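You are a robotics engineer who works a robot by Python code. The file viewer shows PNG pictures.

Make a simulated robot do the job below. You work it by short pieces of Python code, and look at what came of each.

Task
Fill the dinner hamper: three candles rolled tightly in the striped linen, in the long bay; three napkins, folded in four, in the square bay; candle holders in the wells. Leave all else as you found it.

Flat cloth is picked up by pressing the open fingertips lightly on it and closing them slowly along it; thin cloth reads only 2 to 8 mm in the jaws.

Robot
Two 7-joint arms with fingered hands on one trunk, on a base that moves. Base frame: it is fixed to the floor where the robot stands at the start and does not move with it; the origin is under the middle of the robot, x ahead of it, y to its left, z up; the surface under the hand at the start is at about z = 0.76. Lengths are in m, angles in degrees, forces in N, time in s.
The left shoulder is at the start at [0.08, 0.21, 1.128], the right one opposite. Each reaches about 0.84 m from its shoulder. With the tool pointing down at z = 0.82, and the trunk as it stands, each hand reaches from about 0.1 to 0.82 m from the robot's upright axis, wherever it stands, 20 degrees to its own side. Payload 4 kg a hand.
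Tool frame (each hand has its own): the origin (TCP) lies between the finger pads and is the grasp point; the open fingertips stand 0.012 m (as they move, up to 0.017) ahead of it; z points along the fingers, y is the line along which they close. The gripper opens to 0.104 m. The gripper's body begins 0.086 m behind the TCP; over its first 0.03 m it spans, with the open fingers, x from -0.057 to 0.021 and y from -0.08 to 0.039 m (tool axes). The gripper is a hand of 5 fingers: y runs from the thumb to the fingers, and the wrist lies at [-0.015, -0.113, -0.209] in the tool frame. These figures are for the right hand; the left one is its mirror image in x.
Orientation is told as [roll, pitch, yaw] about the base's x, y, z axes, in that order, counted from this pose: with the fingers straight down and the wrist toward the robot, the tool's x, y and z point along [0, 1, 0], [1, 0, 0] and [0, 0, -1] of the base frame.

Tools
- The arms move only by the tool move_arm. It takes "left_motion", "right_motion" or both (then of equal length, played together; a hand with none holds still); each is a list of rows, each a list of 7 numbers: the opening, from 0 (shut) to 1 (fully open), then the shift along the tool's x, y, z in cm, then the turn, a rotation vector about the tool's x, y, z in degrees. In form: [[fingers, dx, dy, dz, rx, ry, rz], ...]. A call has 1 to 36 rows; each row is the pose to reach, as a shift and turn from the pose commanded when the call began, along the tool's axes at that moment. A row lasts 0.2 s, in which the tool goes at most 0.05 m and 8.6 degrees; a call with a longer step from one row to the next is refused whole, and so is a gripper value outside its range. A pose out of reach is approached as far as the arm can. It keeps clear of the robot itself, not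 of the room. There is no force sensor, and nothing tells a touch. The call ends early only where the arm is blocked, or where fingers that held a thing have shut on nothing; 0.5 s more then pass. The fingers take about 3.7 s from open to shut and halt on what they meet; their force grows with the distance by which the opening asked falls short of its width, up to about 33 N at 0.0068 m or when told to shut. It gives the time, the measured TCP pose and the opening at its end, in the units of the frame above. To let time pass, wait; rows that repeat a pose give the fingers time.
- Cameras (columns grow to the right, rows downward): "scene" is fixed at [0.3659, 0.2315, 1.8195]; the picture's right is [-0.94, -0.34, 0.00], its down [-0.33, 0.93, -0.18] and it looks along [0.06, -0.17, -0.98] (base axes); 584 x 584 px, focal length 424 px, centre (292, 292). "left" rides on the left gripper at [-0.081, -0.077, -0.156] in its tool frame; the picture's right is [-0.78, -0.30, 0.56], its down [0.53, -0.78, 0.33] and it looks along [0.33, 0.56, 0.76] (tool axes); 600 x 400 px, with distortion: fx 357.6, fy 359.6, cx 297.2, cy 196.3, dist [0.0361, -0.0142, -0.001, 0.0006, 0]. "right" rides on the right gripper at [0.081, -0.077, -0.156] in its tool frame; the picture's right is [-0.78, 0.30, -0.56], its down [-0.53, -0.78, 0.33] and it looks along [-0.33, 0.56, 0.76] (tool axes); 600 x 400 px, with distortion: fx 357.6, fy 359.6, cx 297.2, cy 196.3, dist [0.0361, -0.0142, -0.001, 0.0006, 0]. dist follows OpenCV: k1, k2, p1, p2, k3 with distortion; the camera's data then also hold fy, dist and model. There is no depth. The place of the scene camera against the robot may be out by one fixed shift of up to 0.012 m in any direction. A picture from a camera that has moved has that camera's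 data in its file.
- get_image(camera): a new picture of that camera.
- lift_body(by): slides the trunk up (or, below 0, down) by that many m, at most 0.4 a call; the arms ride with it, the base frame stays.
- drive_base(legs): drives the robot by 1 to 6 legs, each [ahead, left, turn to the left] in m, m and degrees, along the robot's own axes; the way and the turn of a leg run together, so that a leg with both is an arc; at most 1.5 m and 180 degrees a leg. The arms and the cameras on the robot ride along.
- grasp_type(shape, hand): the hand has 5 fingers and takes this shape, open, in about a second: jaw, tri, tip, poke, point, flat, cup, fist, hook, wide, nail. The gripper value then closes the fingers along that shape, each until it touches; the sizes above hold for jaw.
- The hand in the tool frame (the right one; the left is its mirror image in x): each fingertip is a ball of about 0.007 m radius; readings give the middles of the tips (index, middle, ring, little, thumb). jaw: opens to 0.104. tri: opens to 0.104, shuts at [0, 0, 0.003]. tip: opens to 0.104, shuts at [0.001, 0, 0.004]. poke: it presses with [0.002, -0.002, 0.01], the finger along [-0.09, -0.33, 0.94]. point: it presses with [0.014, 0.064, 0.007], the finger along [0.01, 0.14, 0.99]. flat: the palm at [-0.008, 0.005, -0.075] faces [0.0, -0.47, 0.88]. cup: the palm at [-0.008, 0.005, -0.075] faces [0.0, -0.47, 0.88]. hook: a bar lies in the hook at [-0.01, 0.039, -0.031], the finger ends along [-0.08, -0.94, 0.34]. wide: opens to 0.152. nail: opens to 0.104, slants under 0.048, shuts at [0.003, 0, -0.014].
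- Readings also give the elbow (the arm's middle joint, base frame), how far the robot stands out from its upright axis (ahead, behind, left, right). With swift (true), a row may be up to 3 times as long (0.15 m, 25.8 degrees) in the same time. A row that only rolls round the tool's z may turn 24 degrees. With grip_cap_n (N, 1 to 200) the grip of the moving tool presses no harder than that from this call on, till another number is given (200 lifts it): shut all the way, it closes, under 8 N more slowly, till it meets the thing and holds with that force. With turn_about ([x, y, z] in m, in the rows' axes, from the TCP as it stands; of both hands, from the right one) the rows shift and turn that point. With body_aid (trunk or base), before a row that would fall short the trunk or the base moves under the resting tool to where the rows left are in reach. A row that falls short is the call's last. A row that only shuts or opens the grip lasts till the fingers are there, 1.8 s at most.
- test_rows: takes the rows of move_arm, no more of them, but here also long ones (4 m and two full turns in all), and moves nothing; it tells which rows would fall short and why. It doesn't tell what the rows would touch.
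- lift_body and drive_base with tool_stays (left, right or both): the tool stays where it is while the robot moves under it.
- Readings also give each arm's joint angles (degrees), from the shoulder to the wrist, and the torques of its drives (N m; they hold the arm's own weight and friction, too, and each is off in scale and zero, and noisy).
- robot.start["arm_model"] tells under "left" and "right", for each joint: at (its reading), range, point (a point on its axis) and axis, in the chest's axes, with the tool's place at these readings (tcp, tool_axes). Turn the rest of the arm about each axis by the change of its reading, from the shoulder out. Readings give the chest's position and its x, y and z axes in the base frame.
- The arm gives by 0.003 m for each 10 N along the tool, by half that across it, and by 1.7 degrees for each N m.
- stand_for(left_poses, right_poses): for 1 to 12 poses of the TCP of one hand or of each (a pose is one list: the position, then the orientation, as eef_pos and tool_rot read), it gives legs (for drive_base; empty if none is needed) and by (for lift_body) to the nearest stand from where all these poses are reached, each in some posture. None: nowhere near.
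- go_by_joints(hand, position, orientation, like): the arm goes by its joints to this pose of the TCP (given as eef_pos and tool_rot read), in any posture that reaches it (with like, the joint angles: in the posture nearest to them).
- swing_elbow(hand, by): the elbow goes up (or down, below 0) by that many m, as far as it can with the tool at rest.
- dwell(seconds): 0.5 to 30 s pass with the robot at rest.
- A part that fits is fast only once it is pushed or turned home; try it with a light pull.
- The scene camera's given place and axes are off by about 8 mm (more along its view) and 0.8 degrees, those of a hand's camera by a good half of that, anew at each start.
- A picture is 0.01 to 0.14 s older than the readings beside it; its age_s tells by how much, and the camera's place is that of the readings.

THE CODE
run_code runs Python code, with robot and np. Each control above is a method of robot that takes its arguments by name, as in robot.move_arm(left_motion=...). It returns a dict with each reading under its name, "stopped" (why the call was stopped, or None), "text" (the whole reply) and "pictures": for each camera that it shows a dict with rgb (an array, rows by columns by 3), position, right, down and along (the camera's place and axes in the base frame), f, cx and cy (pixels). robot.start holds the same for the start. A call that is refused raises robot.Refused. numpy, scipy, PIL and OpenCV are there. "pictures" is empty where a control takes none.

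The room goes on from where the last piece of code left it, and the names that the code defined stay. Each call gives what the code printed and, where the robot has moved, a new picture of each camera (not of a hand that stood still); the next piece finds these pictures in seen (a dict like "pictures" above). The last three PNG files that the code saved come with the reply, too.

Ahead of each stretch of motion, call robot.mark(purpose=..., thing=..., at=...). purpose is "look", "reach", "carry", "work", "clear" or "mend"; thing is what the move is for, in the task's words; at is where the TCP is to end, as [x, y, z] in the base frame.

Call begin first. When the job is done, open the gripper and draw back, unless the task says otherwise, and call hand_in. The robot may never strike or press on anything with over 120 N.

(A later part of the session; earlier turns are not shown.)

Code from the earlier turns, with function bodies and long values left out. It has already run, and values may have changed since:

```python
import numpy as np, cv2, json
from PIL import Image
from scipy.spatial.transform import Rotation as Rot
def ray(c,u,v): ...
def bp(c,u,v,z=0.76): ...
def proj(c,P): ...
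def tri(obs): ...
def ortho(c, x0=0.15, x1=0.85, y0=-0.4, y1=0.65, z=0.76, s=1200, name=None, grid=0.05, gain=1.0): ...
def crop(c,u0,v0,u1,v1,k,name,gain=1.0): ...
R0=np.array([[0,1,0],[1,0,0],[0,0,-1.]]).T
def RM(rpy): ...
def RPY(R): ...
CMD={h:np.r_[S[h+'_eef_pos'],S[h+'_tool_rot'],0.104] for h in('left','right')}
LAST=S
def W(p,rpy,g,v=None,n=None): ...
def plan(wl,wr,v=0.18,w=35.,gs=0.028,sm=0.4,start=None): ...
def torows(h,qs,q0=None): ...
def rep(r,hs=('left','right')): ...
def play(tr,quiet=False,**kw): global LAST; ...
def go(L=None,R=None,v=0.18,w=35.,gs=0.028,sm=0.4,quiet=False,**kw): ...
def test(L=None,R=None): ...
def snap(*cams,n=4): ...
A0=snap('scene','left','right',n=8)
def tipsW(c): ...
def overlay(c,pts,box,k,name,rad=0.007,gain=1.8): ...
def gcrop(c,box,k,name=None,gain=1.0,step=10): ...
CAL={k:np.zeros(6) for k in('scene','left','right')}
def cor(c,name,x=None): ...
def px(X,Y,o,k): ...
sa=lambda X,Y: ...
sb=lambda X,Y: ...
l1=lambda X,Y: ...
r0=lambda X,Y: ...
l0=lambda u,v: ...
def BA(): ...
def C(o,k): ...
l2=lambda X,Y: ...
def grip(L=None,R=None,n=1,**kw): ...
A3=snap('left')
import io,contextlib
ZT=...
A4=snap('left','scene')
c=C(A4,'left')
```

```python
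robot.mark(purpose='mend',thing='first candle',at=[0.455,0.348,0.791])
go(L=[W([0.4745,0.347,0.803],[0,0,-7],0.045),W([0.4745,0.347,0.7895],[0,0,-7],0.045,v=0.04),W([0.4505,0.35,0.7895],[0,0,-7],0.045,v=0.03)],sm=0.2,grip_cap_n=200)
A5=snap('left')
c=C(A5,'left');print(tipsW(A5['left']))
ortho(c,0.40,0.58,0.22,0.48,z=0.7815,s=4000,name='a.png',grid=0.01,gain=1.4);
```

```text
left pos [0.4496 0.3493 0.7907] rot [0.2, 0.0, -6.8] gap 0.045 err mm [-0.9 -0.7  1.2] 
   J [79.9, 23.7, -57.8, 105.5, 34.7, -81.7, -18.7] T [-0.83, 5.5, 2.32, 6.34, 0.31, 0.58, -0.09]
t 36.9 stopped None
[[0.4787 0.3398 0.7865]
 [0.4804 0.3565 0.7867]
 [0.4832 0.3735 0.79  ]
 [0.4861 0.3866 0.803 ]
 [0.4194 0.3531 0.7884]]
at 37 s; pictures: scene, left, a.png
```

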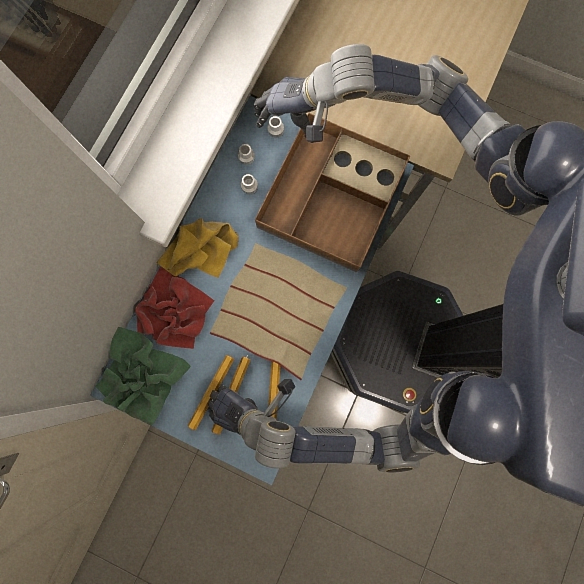

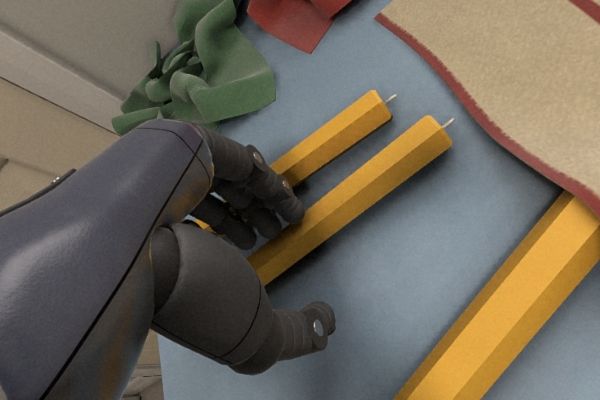

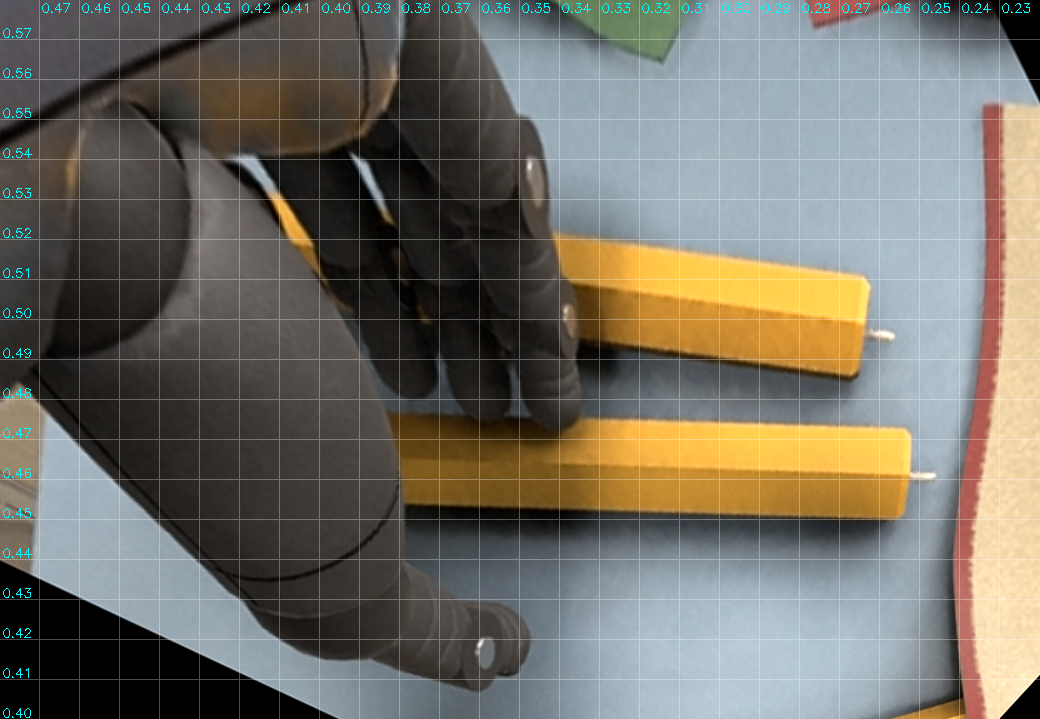

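```python
robot.mark(purpose='reach',thing='first candle',at=[0.470,0.344,0.773])
go(L=[W([0.464,0.345,0.7895],[0,0,-3],0.043,v=0.04),W([0.464,0.344,0.7728],[0,0,-2.5],0.042,v=0.04),W([0.4708,0.344,0.7728],[0,0,-2],0.028)],sm=0.2)
grip(L=0.008,grip_cap_n=15)
robot.mark(purpose='carry',thing='first candle',at=[0.396,0.113,0.777])
go(L=[W([0.4708,0.344,0.805],[0,0,-2],0.008,v=0.06)])
print(LAST['left_fingertips'])
A6=snap('left')
Image.fromarray(A6['left']['rgb']).resize((1200,800),Image.BICUBIC).save('a.png')
```

```text
left pos [0.4702 0.3434 0.7741] rot [0.3, -0.2, -2.3] gap 0.0239 err mm [-0.6 -0.6  1.3] 
   J [76.6, 23.5, -59.5, 102.2, 29.6, -76.5, -12.1] T [-0.79, 5.27, 2.51, 5.8, 0.18, 0.46, -0.06]
t 39.0 stopped None
left pos [0.47   0.3432 0.7738] rot [0.3, -0.2, -2.3] gap 0.0229 err mm [-0.8 -0.8  1. ] 
   J [76.6, 23.5, -59.5, 102.2, 29.5, -76.6, -12.0] T [-0.76, 5.35, 2.34, 6.45, 0.03, 0.45, -0.06]
t 39.7 stopped None
left tips [[-0.0054, 0.0175, 0.0025], [0.0113, 0.0179, 0.0026], [0.0274, 0.0194, -0.0006], [0.043, 0.0157, -0.0124], [-0.0013, -0.0128, 0.0007]]
left pos [0.4698 0.3431 0.805 ] rot [0.3, 0.0, -1.8] gap 0.0205 err mm [-1.  -0.9  0. ] 
   J [73.9, 27.7, -57.1, 105.2, 31.3, -81.6, -7.8] T [-0.79, 6.14, 2.95, 6.95, 0.23, 0.88, -0.01]
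t 41.0 stopped None
[[-0.0055, 0.0157, 0.0035], [0.0111, 0.017, 0.0027], [0.0274, 0.0194, -0.0006], [0.0431, 0.0138, -0.0122], [-0.0012, -0.0145, 0.0011]]
at 41 s; pictures: scene, left, a.png
```

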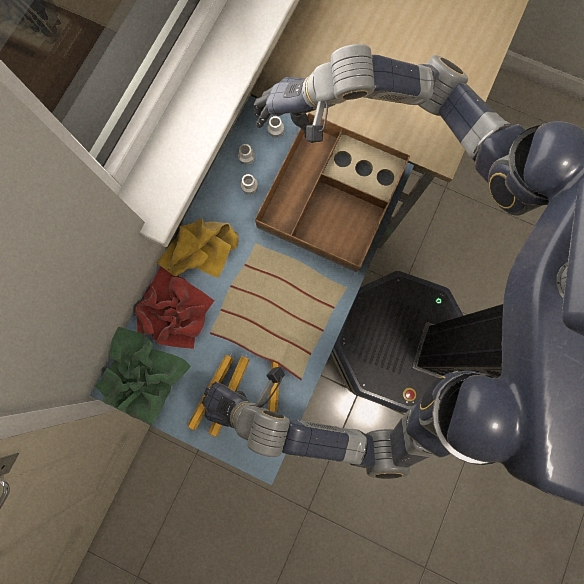

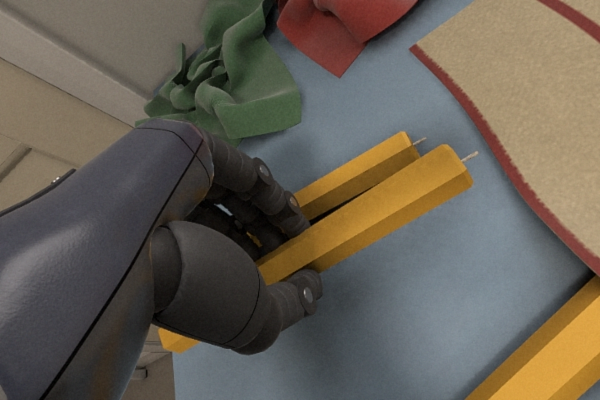

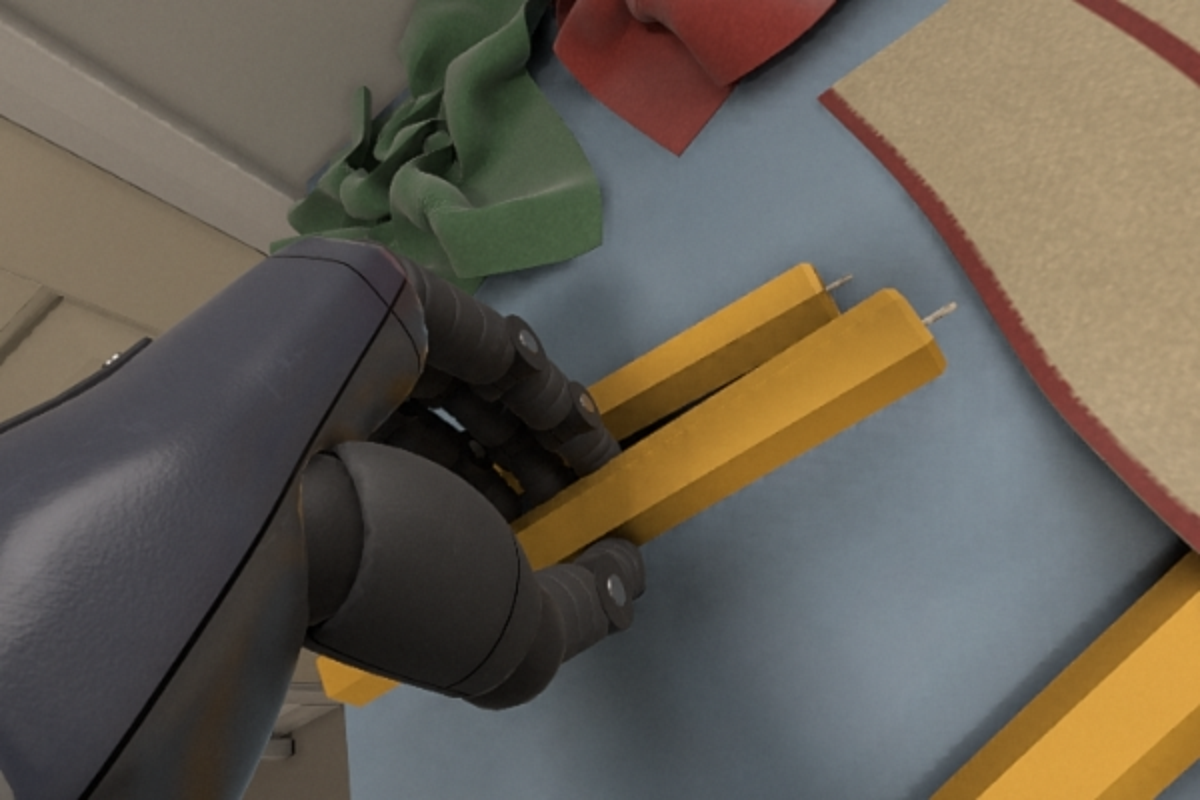

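```python
robot.mark(purpose='carry',thing='first candle',at=[0.406,0.111,0.779])
go(L=[W([0.455,0.29,0.825],[0,4,-4],0.008),W([0.408,0.125,0.815],[0,15,-6.3],0.008),W([0.4068,0.1115,0.795],[0,15,-6.3],0.008,v=0.08),W([0.4068,0.1115,0.7785],[0,15,-6.3],0.008,v=0.04)])
robot.mark(purpose='clear',thing='first candle',at=[0.407,0.112,0.81])
grip(L=0.032,grip_cap_n=200,quiet=True)
go(L=[W([0.407,0.113,0.812],[0,10,-6.3],0.036,v=0.1)])
A7=snap('left','scene')
ortho(C(A7,'left'),0.32,0.50,-0.04,0.26,z=0.7835,s=4000,name='a.png',grid=0.01,gain=1.3);
```

```text
left pos [0.4062 0.1106 0.779 ] rot [-0.2, 15.1, -6.2] gap 0.0198 err mm [-0.6 -0.9  0.5] 
   J [40.9, 25.8, -69.5, 111.5, 15.3, -99.4, 30.3] T [-0.64, 4.98, 2.76, 6.5, -0.1, 0.49, -0.11]
t 44.5 stopped None
left tips [[-0.0069, 0.0233, 0.005], [0.0111, 0.0215, 0.0022], [0.0277, 0.0235, 0.0009], [0.0428, 0.026, -0.0124], [0.0001, -0.0231, 0.0033]]
left pos [0.4063 0.1127 0.8124] rot [0.1, 10.1, -6.0] gap 0.0351 err mm [-0.7 -0.3  0.4] 
   J [41.5, 27.5, -69.8, 117.7, 14.5, -101.4, 31.9] T [-0.61, 4.63, 2.78, 5.97, -0.31, 0.55, 0.01]
t 47.0 stopped None
at 47 s; pictures: scene, left, a.png
```

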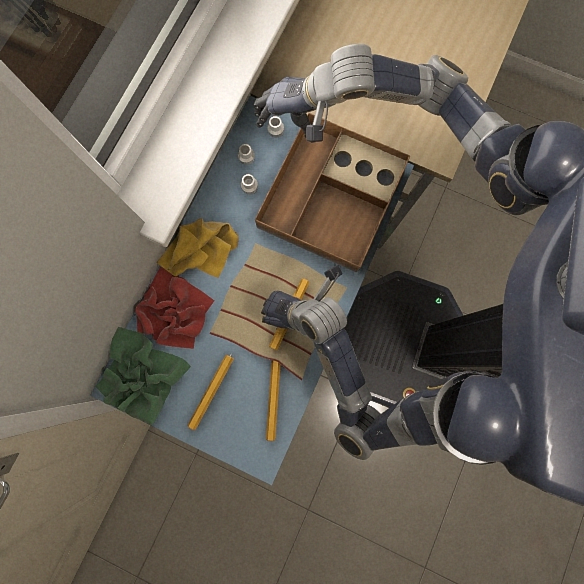

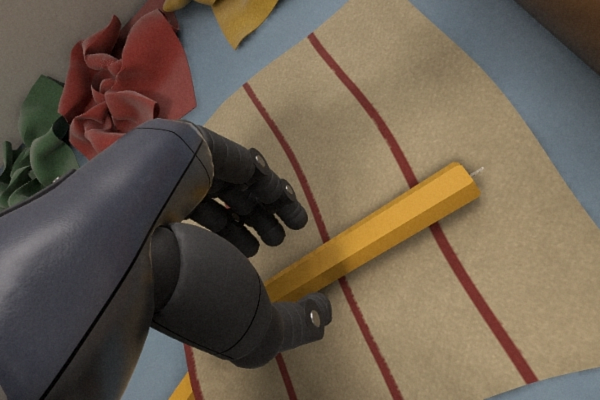

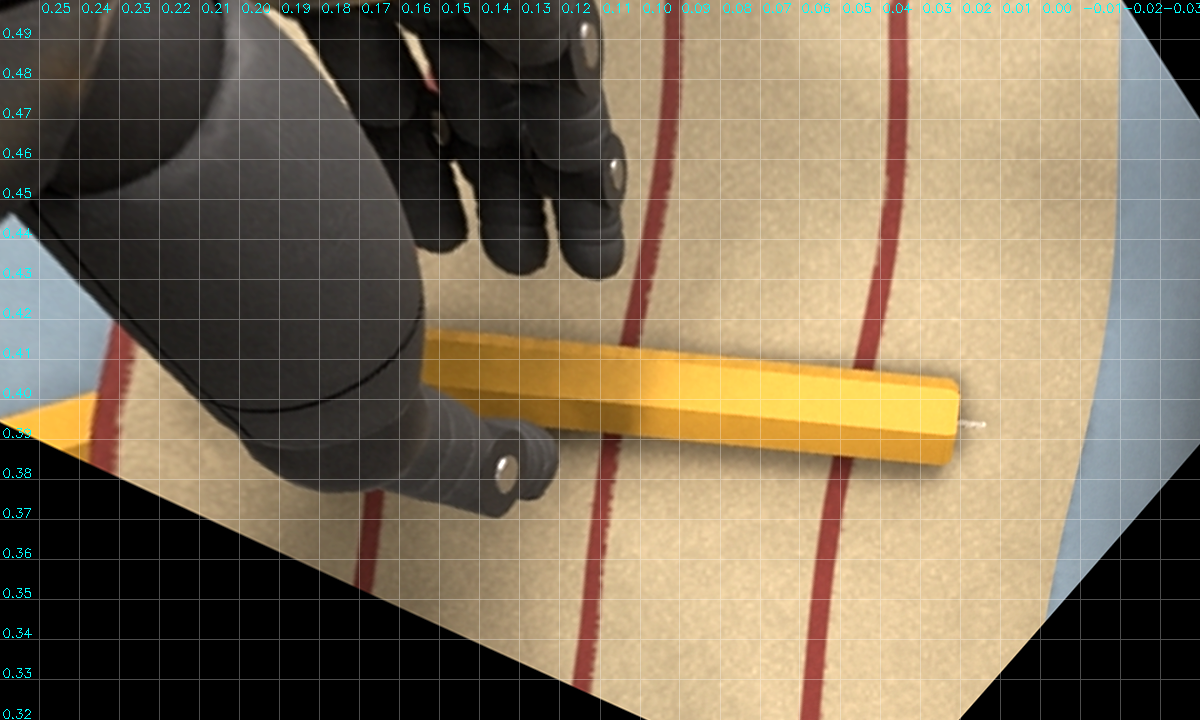

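```python
robot.mark(purpose='reach',thing='second candle',at=[0.518,0.356,0.773])
go(L=[W([0.43,0.16,0.83],[0,6,-6.5],0.04),W([0.515,0.345,0.82],[0,0,-7.2],0.04),W([0.5178,0.3565,0.795],[0,0,-7.2],0.04,v=0.1),W([0.5178,0.3565,0.7728],[0,0,-7.2],0.034,v=0.05)])
grip(L=0.008,grip_cap_n=15)
robot.mark(purpose='carry',thing='second candle',at=[0.430,0.109,0.784])
go(L=[W([0.5178,0.3565,0.80],[0,0,-7.2],0.008,v=0.08),W([0.50,0.30,0.825],[0,8,-7],0.008),W([0.434,0.12,0.82],[0,27,-5.5],0.008),W([0.432,0.11,0.80],[0,27,-5.5],0.008,v=0.08)])
print(LAST['left_fingertips'])
A8=snap('left','scene')
Image.fromarray(A8['left']['rgb']).resize((1200,800),Image.BICUBIC).save('a.png')
print(tipsW(A8['left']))
```

```text
left pos [0.5172 0.3558 0.7741] rot [0.2, 0.1, -7.4] gap 0.0354 err mm [-0.6 -0.7  1.3] 
   J [67.3, 34.1, -56.0, 90.3, 37.8, -72.4, -13.7] T [-0.37, 7.03, 2.74, 7.13, 0.16, 0.89, -0.14]
t 50.7 stopped None
left pos [0.5172 0.3558 0.7734] rot [0.3, 0.1, -7.4] gap 0.0185 err mm [-0.6 -0.7  0.6] 
   J [67.3, 34.1, -56.0, 90.2, 37.7, -72.3, -13.8] T [-0.1, 7.4, 3.76, 7.13, 0.2, 0.82, -0.03]
t 51.9 stopped None
left tips [[-0.0049, 0.0159, 0.0047], [0.0116, 0.0148, 0.0039], [0.0284, 0.0131, -0.0002], [0.0421, 0.0117, -0.0117], [-0.0004, -0.0175, 0.0033]]
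left pos [0.4316 0.1088 0.8006] rot [0.2, 26.9, -5.3] gap 0.0164 err mm [-0.4 -1.2  0.6] 
   J [28.5, 42.1, -60.5, 97.7, 33.3, -107.1, 36.2] T [-0.61, 8.06, 3.68, 6.12, -0.14, 0.23, -0.08]
t 55.3 stopped None
[[-0.0055, 0.0148, 0.0038], [0.0116, 0.0148, 0.0039], [0.0279, 0.0142, -0.0002], [0.0421, 0.0117, -0.0117], [0.0005, -0.017, 0.0028]]
[[0.4425 0.1023 0.7905]
 [0.4441 0.1193 0.7905]
 [0.4469 0.1354 0.7944]
 [0.4512 0.1492 0.8059]
 [0.4153 0.1108 0.8058]]
at 55 s; pictures: scene, left, a.png
```

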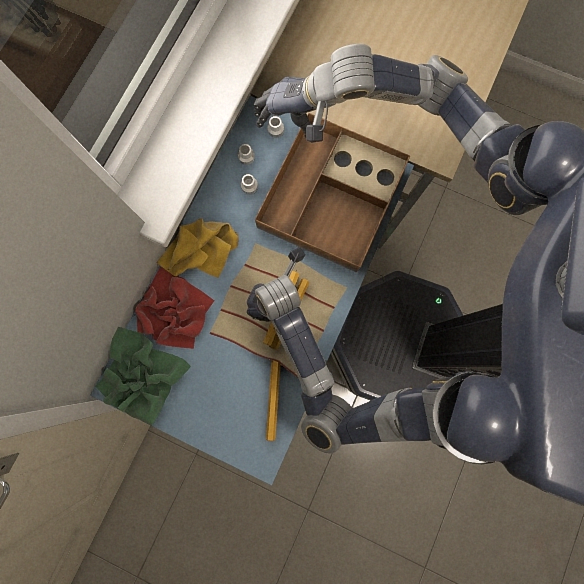

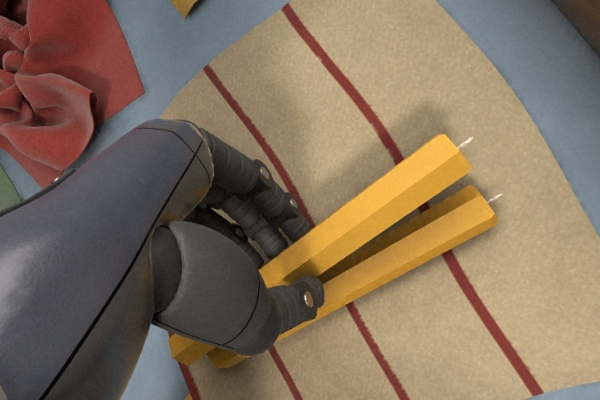

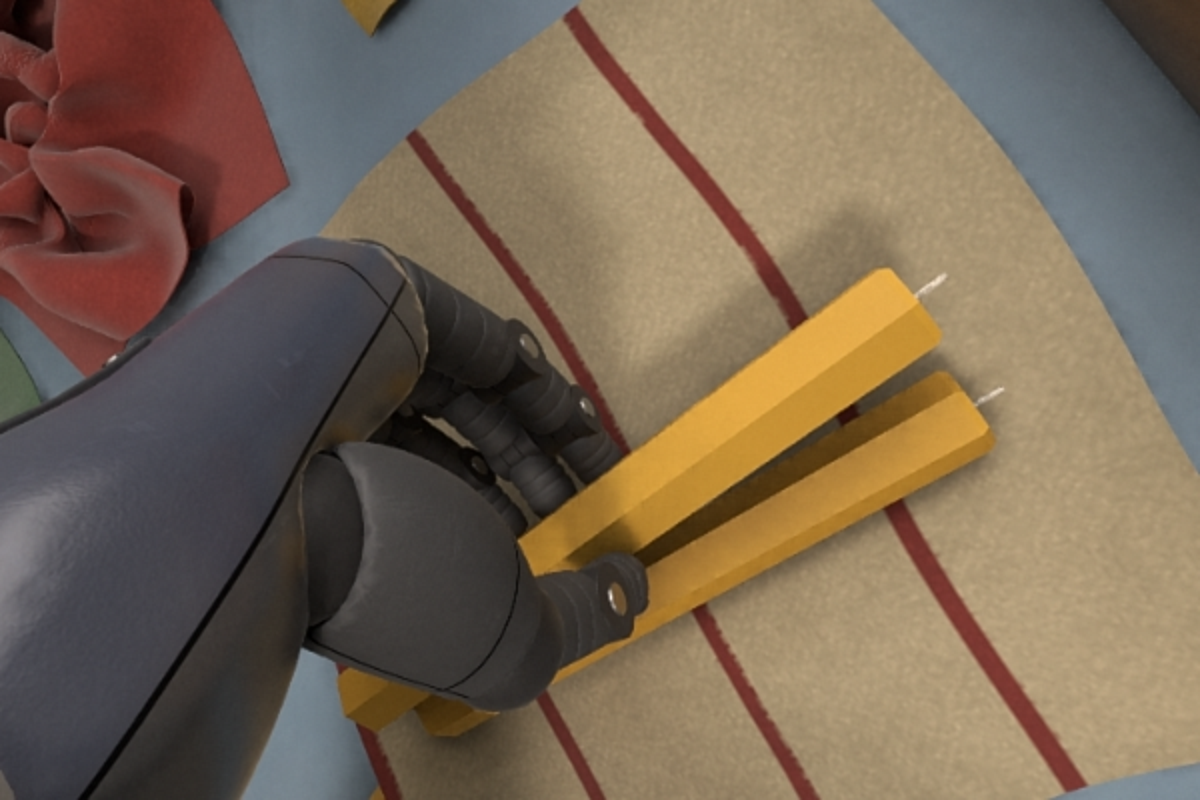

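```python
c=C(A8,'left')
for z in (0.795,0.798,0.801,0.804): print(z,bp(c,*px(945,276,(0,0),2),z),bp(c,*px(915,297,(0,0),2),z))
print('A wick',tri([(c,)+px(1002,390,(0,0),2),(C(A7,'left'),484,167.3)]))
ortho(C(A8,'scene'),0.35,0.50,-0.02,0.26,z=0.79,s=4000,name='a.png',grid=0.01,gain=1.2);
ortho(c,0.35,0.50,-0.02,0.26,z=0.798,s=4000,name='b.png',grid=0.01,gain=1.2);
```

```text
0.795 [0.4264 0.0077 0.795 ] [0.4267 0.0151 0.795 ]
0.798 [0.4263 0.0081 0.798 ] [0.4266 0.0153 0.798 ]
0.801 [0.4263 0.0085 0.801 ] [0.4266 0.0155 0.801 ]
0.804 [0.4262 0.0088 0.804 ] [0.4265 0.0158 0.804 ]
A wick (array([0.3964, 0.0121, 0.7709]), [0.0003446050679416771, 0.0003446050679416548])
at 55 s; pictures: a.png, b.png
```

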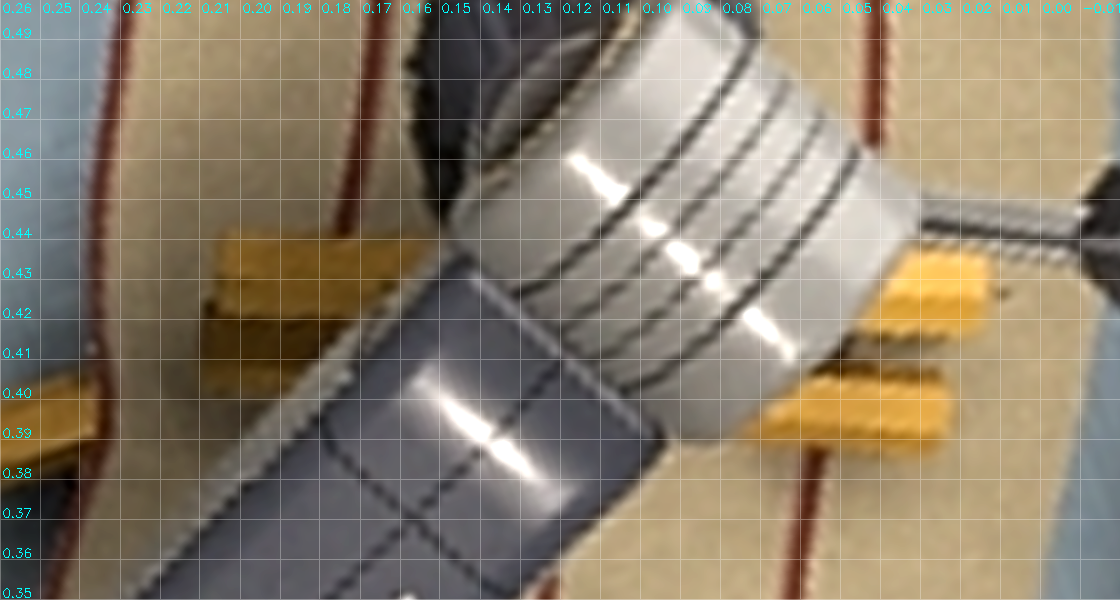

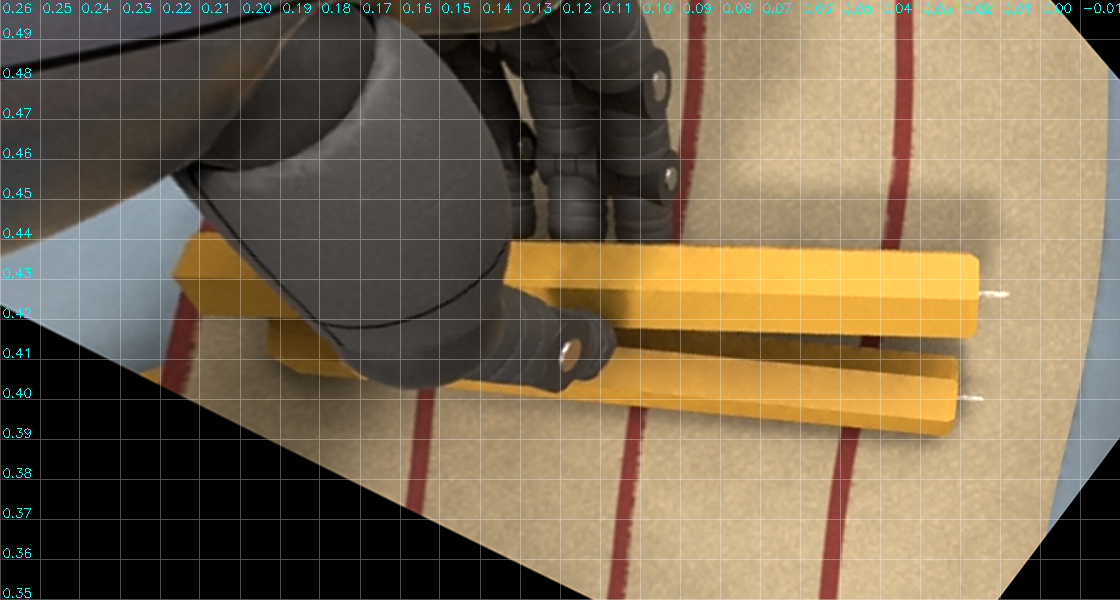

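```python
go(L=[W([0.4335,0.113,0.793],[0,27,-9.5],0.008,v=0.05),W([0.4335,0.113,0.7832],[0,27,-9.5],0.008,v=0.03)],sm=0.2)
robot.mark(purpose='clear',thing='second candle',at=[0.434,0.113,0.815])
grip(L=0.029,grip_cap_n=200,quiet=True)
go(L=[W([0.4365,0.113,0.80],[0,24,-8],0.034,v=0.06),W([0.432,0.116,0.82],[0,15,-5],0.038,v=0.1)])
A9=snap('left','scene')
ortho(C(A9,'left'),0.35,0.50,-0.02,0.26,z=0.782,s=4000,name='a.png',grid=0.01,gain=1.3);
ortho(C(A9,'scene'),0.28,0.50,-0.02,0.44,z=0.7815,s=3000,name='b.png',grid=0.01,gain=1.2);
```

```text
left pos [0.4329 0.112  0.7834] rot [0.2, 27.0, -9.1] gap 0.0164 err mm [-0.6 -1.   0.2] 
   J [30.4, 41.2, -63.2, 96.1, 33.5, -103.6, 31.8] T [-0.49, 7.54, 3.97, 6.31, -0.18, 0.33, -0.07]
t 56.4 stopped None
left tips [[-0.006, 0.0213, 0.004], [0.012, 0.0218, 0.0034], [0.0283, 0.023, 0.0009], [0.0415, 0.024, -0.0127], [0.0005, -0.0222, 0.0025]]
left pos [0.4316 0.1157 0.8214] rot [0.0, 14.9, -4.9] gap 0.0377 err mm [-0.4 -0.3  1.4] 
   J [35.3, 38.1, -64.6, 109.7, 25.3, -103.7, 36.5] T [-0.53, 7.0, 3.59, 5.72, -0.12, 0.55, -0.11]
t 59.1 stopped None
at 59 s; pictures: scene, left, a.png, b.png
```

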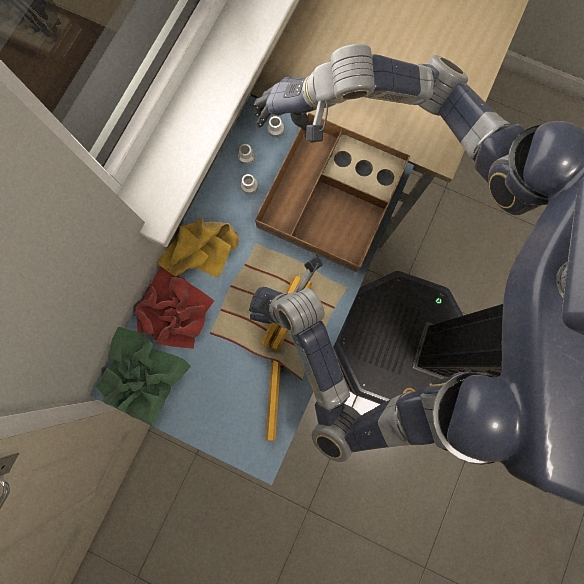

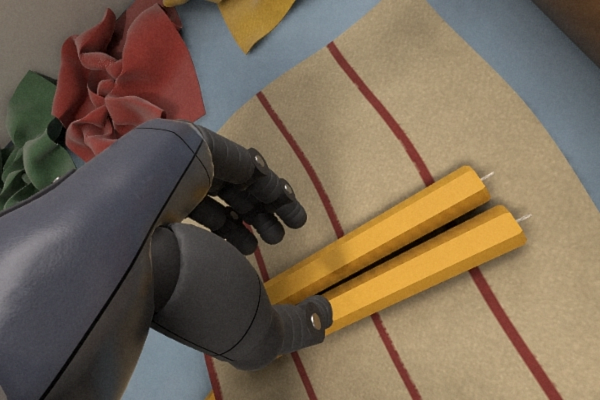

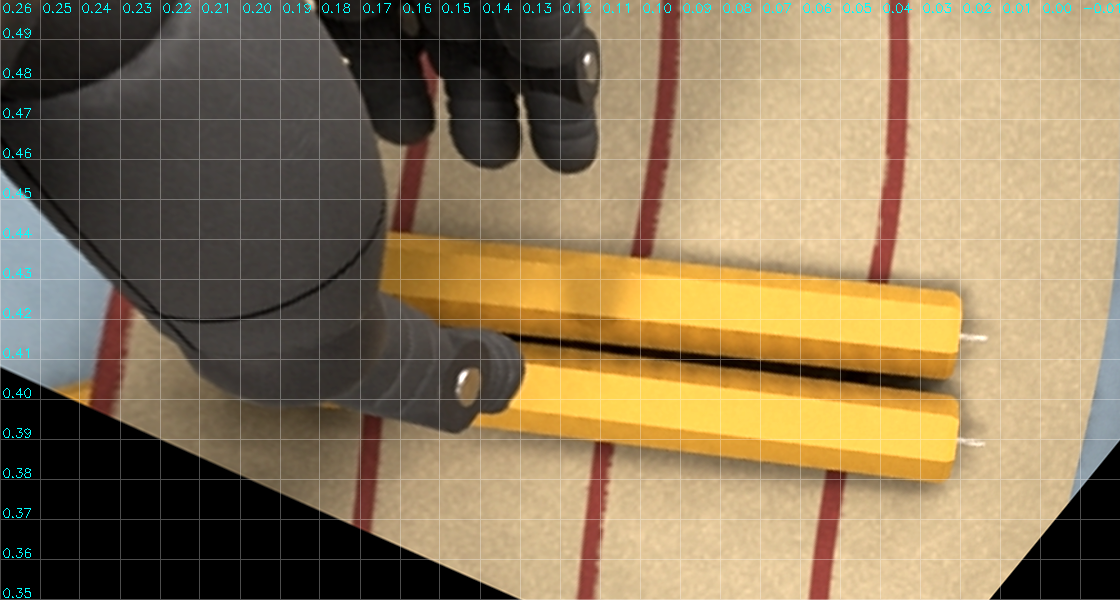

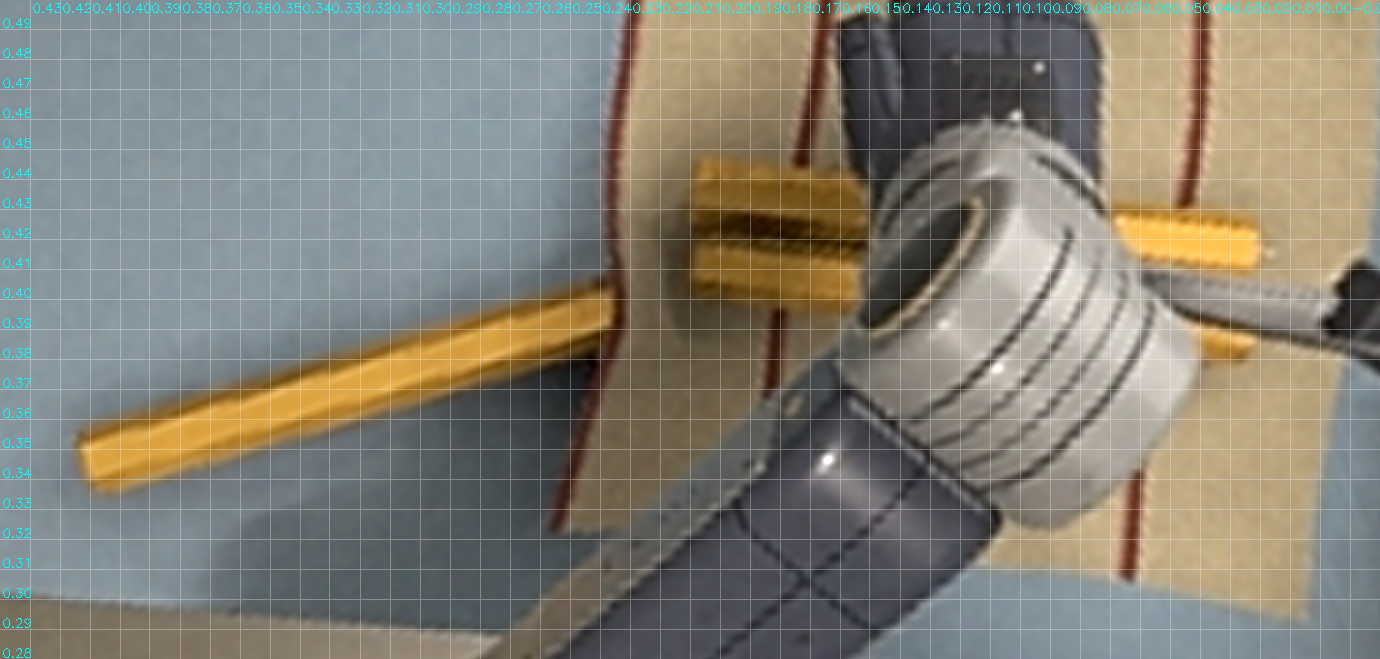

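```python
robot.mark(purpose='reach',thing='third candle',at=[0.372,0.32,0.773])
go(L=[W([0.42,0.16,0.83],[0,10,0],0.04),W([0.375,0.31,0.82],[0,0,16],0.04),W([0.3725,0.3205,0.795],[0,0,16],0.04,v=0.1),W([0.3725,0.3205,0.7728],[0,0,16],0.034,v=0.05)])
grip(L=0.008,grip_cap_n=15)
robot.mark(purpose='carry',thing='third candle',at=[0.414,0.113,0.794])
go(L=[W([0.3635,0.3515,0.776],[0,0,16],0.008,v=0.05),W([0.362,0.356,0.80],[0,0,15],0.008,v=0.08),W([0.372,0.32,0.835],[0,0,10],0.008),W([0.412,0.125,0.832],[0,0,-5.7],0.008),W([0.4145,0.114,0.812],[0,0,-5.7],0.008,v=0.08)])
print(LAST['left_fingertips'])
A10=snap('left','scene')
ortho(C(A10,'left'),0.35,0.50,-0.02,0.26,z=0.809,s=4000,name='a.png',grid=0.01,gain=1.3);
ortho(C(A10,'scene'),0.35,0.50,-0.02,0.26,z=0.80,s=4000,name='b.png',grid=0.01,gain=1.2);
```

```text
left pos [0.3718 0.3203 0.7744] rot [0.0, 0.0, 15.9] gap 0.033 err mm [-0.7 -0.2  1.6] 
   J [105.9, 55.4, -115.8, 124.1, 21.4, -64.3, 47.6] T [0.24, 4.67, 3.93, 6.0, -0.52, 0.56, -0.12]
t 62.3 stopped None
left pos [0.3717 0.3201 0.7738] rot [0.0, 0.0, 15.9] gap 0.0179 err mm [-0.8 -0.4  1. ] 
   J [106.0, 55.3, -115.9, 124.1, 21.2, -64.4, 47.6] T [-0.33, 4.86, 4.08, 6.37, -0.48, 0.63, -0.03]
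t 63.4 stopped None
left tips [[-0.0054, 0.0164, 0.0034], [0.012, 0.0164, 0.0044], [0.0269, 0.0141, -0.0002], [0.0425, 0.013, -0.0124], [-0.0013, -0.0155, 0.0034]]
left pos [0.4139 0.1134 0.8125] rot [0.1, -0.1, -5.6] gap 0.0169 err mm [-0.6 -0.6  0.5] 
   J [50.7, 64.2, -105.1, 122.6, 25.2, -79.3, 71.9] T [-0.26, 6.31, 4.63, 5.32, -0.87, 0.41, -0.04]
t 67.1 stopped None
[[-0.0056, 0.0167, 0.0038], [0.012, 0.0164, 0.0044], [0.0276, 0.0137, -0.0003], [0.0425, 0.013, -0.0124], [-0.0002, -0.016, 0.0031]]
at 67 s; pictures: scene, left, a.png, b.png
```

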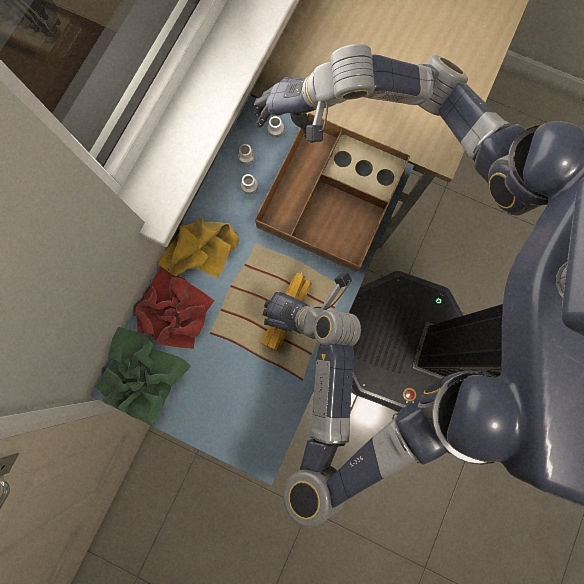

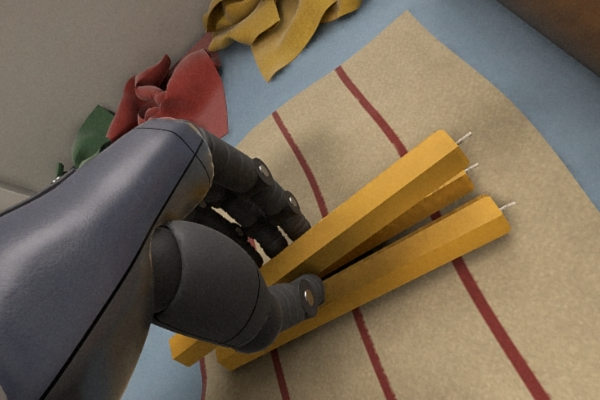

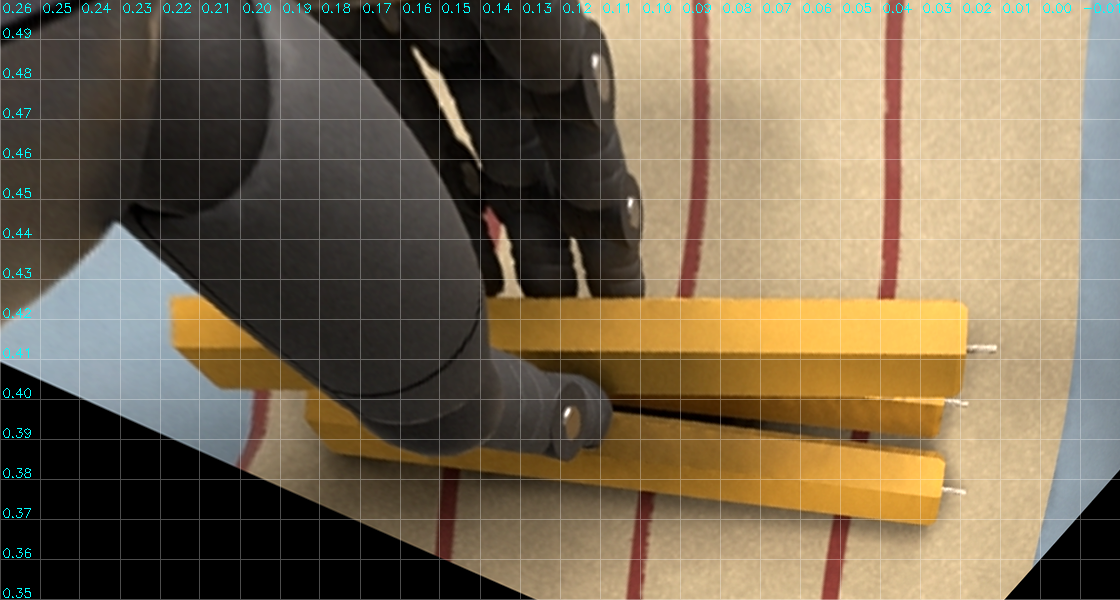

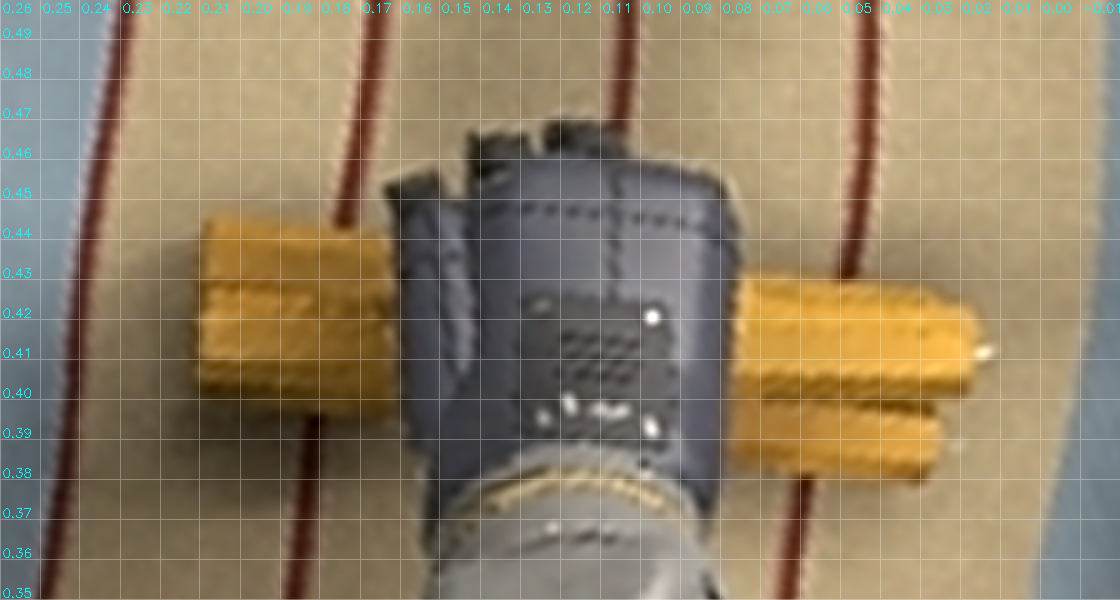

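```python
go(L=[W([0.4143,0.115,0.803],[0,0,-10.2],0.008,v=0.05),W([0.4143,0.115,0.7938],[0,0,-10.2],0.008,v=0.03)],sm=0.2)
robot.mark(purpose='clear',thing='third candle',at=[0.41,0.13,0.84])
grip(L=0.032,grip_cap_n=200,quiet=True)
go(L=[W([0.414,0.116,0.82],[0,0,-12],0.035,v=0.08),W([0.405,0.14,0.84],[0,0,-25],0.035)])
A11=snap('left','scene')
Image.fromarray(A11['left']['rgb']).resize((1200,800),Image.BICUBIC).save('a.png')
ortho(C(A11,'scene'),0.26,0.62,-0.1,0.32,z=0.763,s=2500,name='b.png',grid=0.02,gain=1.2);
```

```text
left pos [0.4136 0.1151 0.7947] rot [0.1, 0.0, -10.0] gap 0.0174 err mm [-0.7  0.1  0.9] 
   J [53.7, 63.8, -109.0, 121.0, 24.0, -72.6, 67.9] T [-0.13, 6.21, 4.47, 4.53, -0.72, 0.32, -0.03]
t 68.1 stopped None
left tips [[-0.007, 0.0227, 0.0047], [0.011, 0.0232, 0.0043], [0.0276, 0.023, 0.0004], [0.0425, 0.025, -0.0117], [-0.0006, -0.0225, 0.0031]]
left pos [0.4041 0.14   0.841 ] rot [0.1, 0.2, -24.9] gap 0.0341 err mm [-0.9  0.   1. ] 
   J [63.3, 75.9, -103.8, 125.8, 44.1, -60.3, 47.4] T [0.21, 7.08, 4.91, 4.17, -0.34, 0.44, -0.13]
t 71.1 stopped None
at 71 s; pictures: scene, left, a.png, b.png
```

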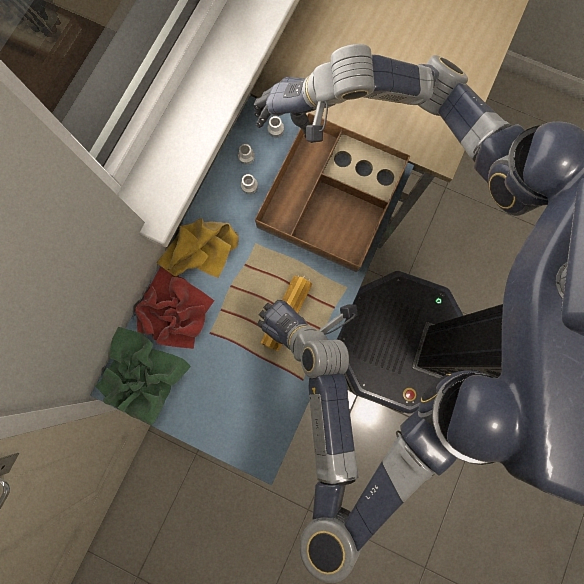

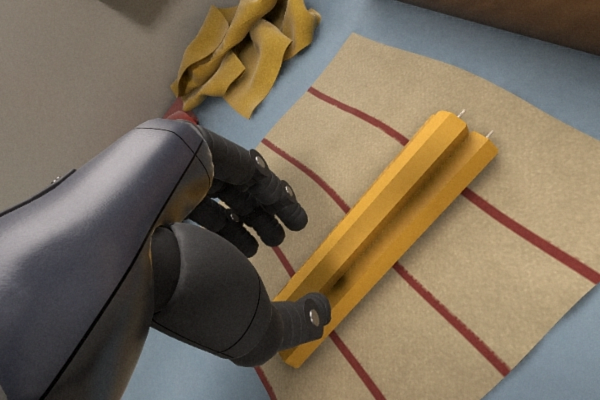

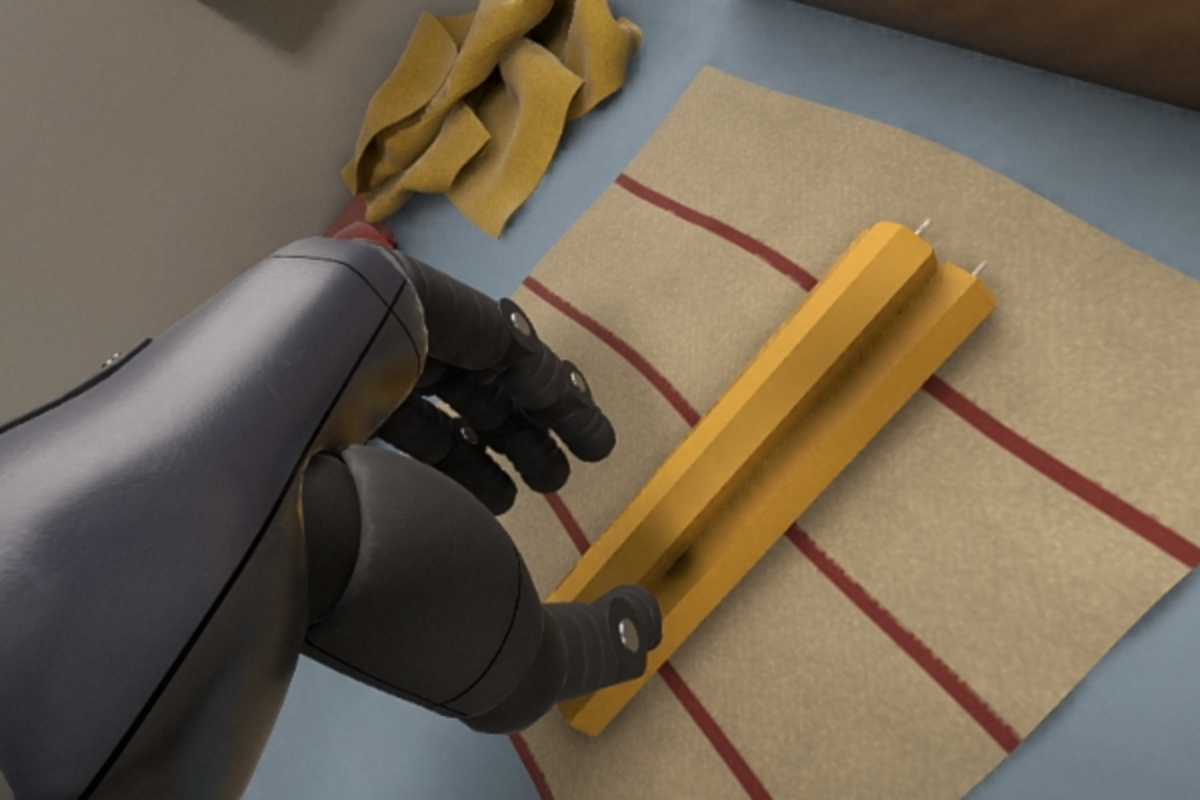

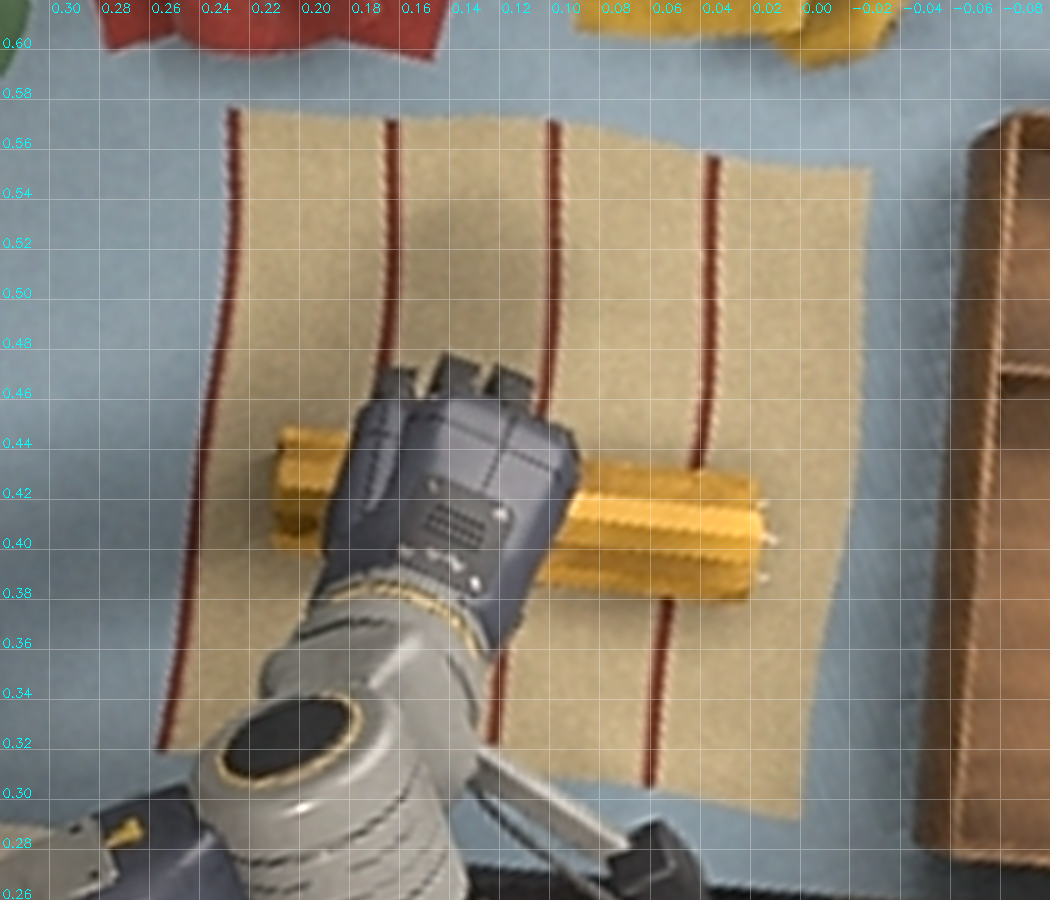

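```python
def ORI(yaw,tilt=0,psi=-6.,lean=0):
    # yaw of the hand against the table axis psi, tilt about the table's y axis, lean about its x axis
    R=Rot.from_euler('z',psi,degrees=True).as_matrix()@Rot.from_euler('y',tilt,degrees=True).as_matrix()@Rot.from_euler('x',lean,degrees=True).as_matrix()@Rot.from_euler('z',yaw,degrees=True).as_matrix()@R0
    return RPY(R)
for t0,t1 in((-20,30),(0,30)):
    test(L=[W([0.325,0.215,0.82],ORI(-90,t0),0.03),W([0.325,0.215,0.773],ORI(-90,t0),0.03),W([0.38,0.205,0.84],ORI(-90,0),0.03),W([0.44,0.2,0.785],ORI(-90,t1),0.03),W([0.56,0.19,0.773],ORI(-90,20),0.03),W([0.38,0.19,0.78],ORI(-90,-30),0.03)],
     R=[W([0.31,0.04,0.82],ORI(90,t0),0.03),W([0.31,0.04,0.773],ORI(90,t0),0.03),W([0.36,0.045,0.84],ORI(90,0),0.03),W([0.425,0.04,0.785],ORI(90,t1),0.03),W([0.55,0.03,0.773],ORI(90,20),0.03),W([0.36,0.04,0.78],ORI(90,-30),0.03)])
```

```text
left hand would fall short: row 5 (row 5: joint 4 at its end (1 is at the shoulder); short by 0.005 m and 0.0 degrees; another posture of the arm reaches the last pose; with body_aid the robot looks for a place from which the rows are in reach)
left fingertips at the last pose, as now bent (base frame): [[0.374, 0.166, 0.774], [0.388, 0.164, 0.783], [0.401, 0.162, 0.795], [0.408, 0.16, 0.813], [0.384, 0.214, 0.779]]
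right fingertips at the last pose, as now bent (base frame): [[0.362, 0.098, 0.775], [0.377, 0.097, 0.783], [0.389, 0.096, 0.795], [0.393, 0.093, 0.818], [0.354, -0.019, 0.779]]
left hand would fall short: row 5 (row 5: joint 4 at its end (1 is at the shoulder); short by 0.005 m and 0.0 degrees; another posture of the arm reaches the last pose; with body_aid the robot looks for a place from which the rows are in reach)
left fingertips at the last pose, as now bent (base frame): [[0.374, 0.166, 0.774], [0.388, 0.164, 0.783], [0.401, 0.162, 0.795], [0.408, 0.16, 0.813], [0.384, 0.214, 0.779]]
right fingertips at the last pose, as now bent (base frame): [[0.362, 0.098, 0.775], [0.377, 0.097, 0.783], [0.389, 0.096, 0.795], [0.393, 0.093, 0.818], [0.354, -0.019, 0.779]]
at 71 s; pictures: scene
```

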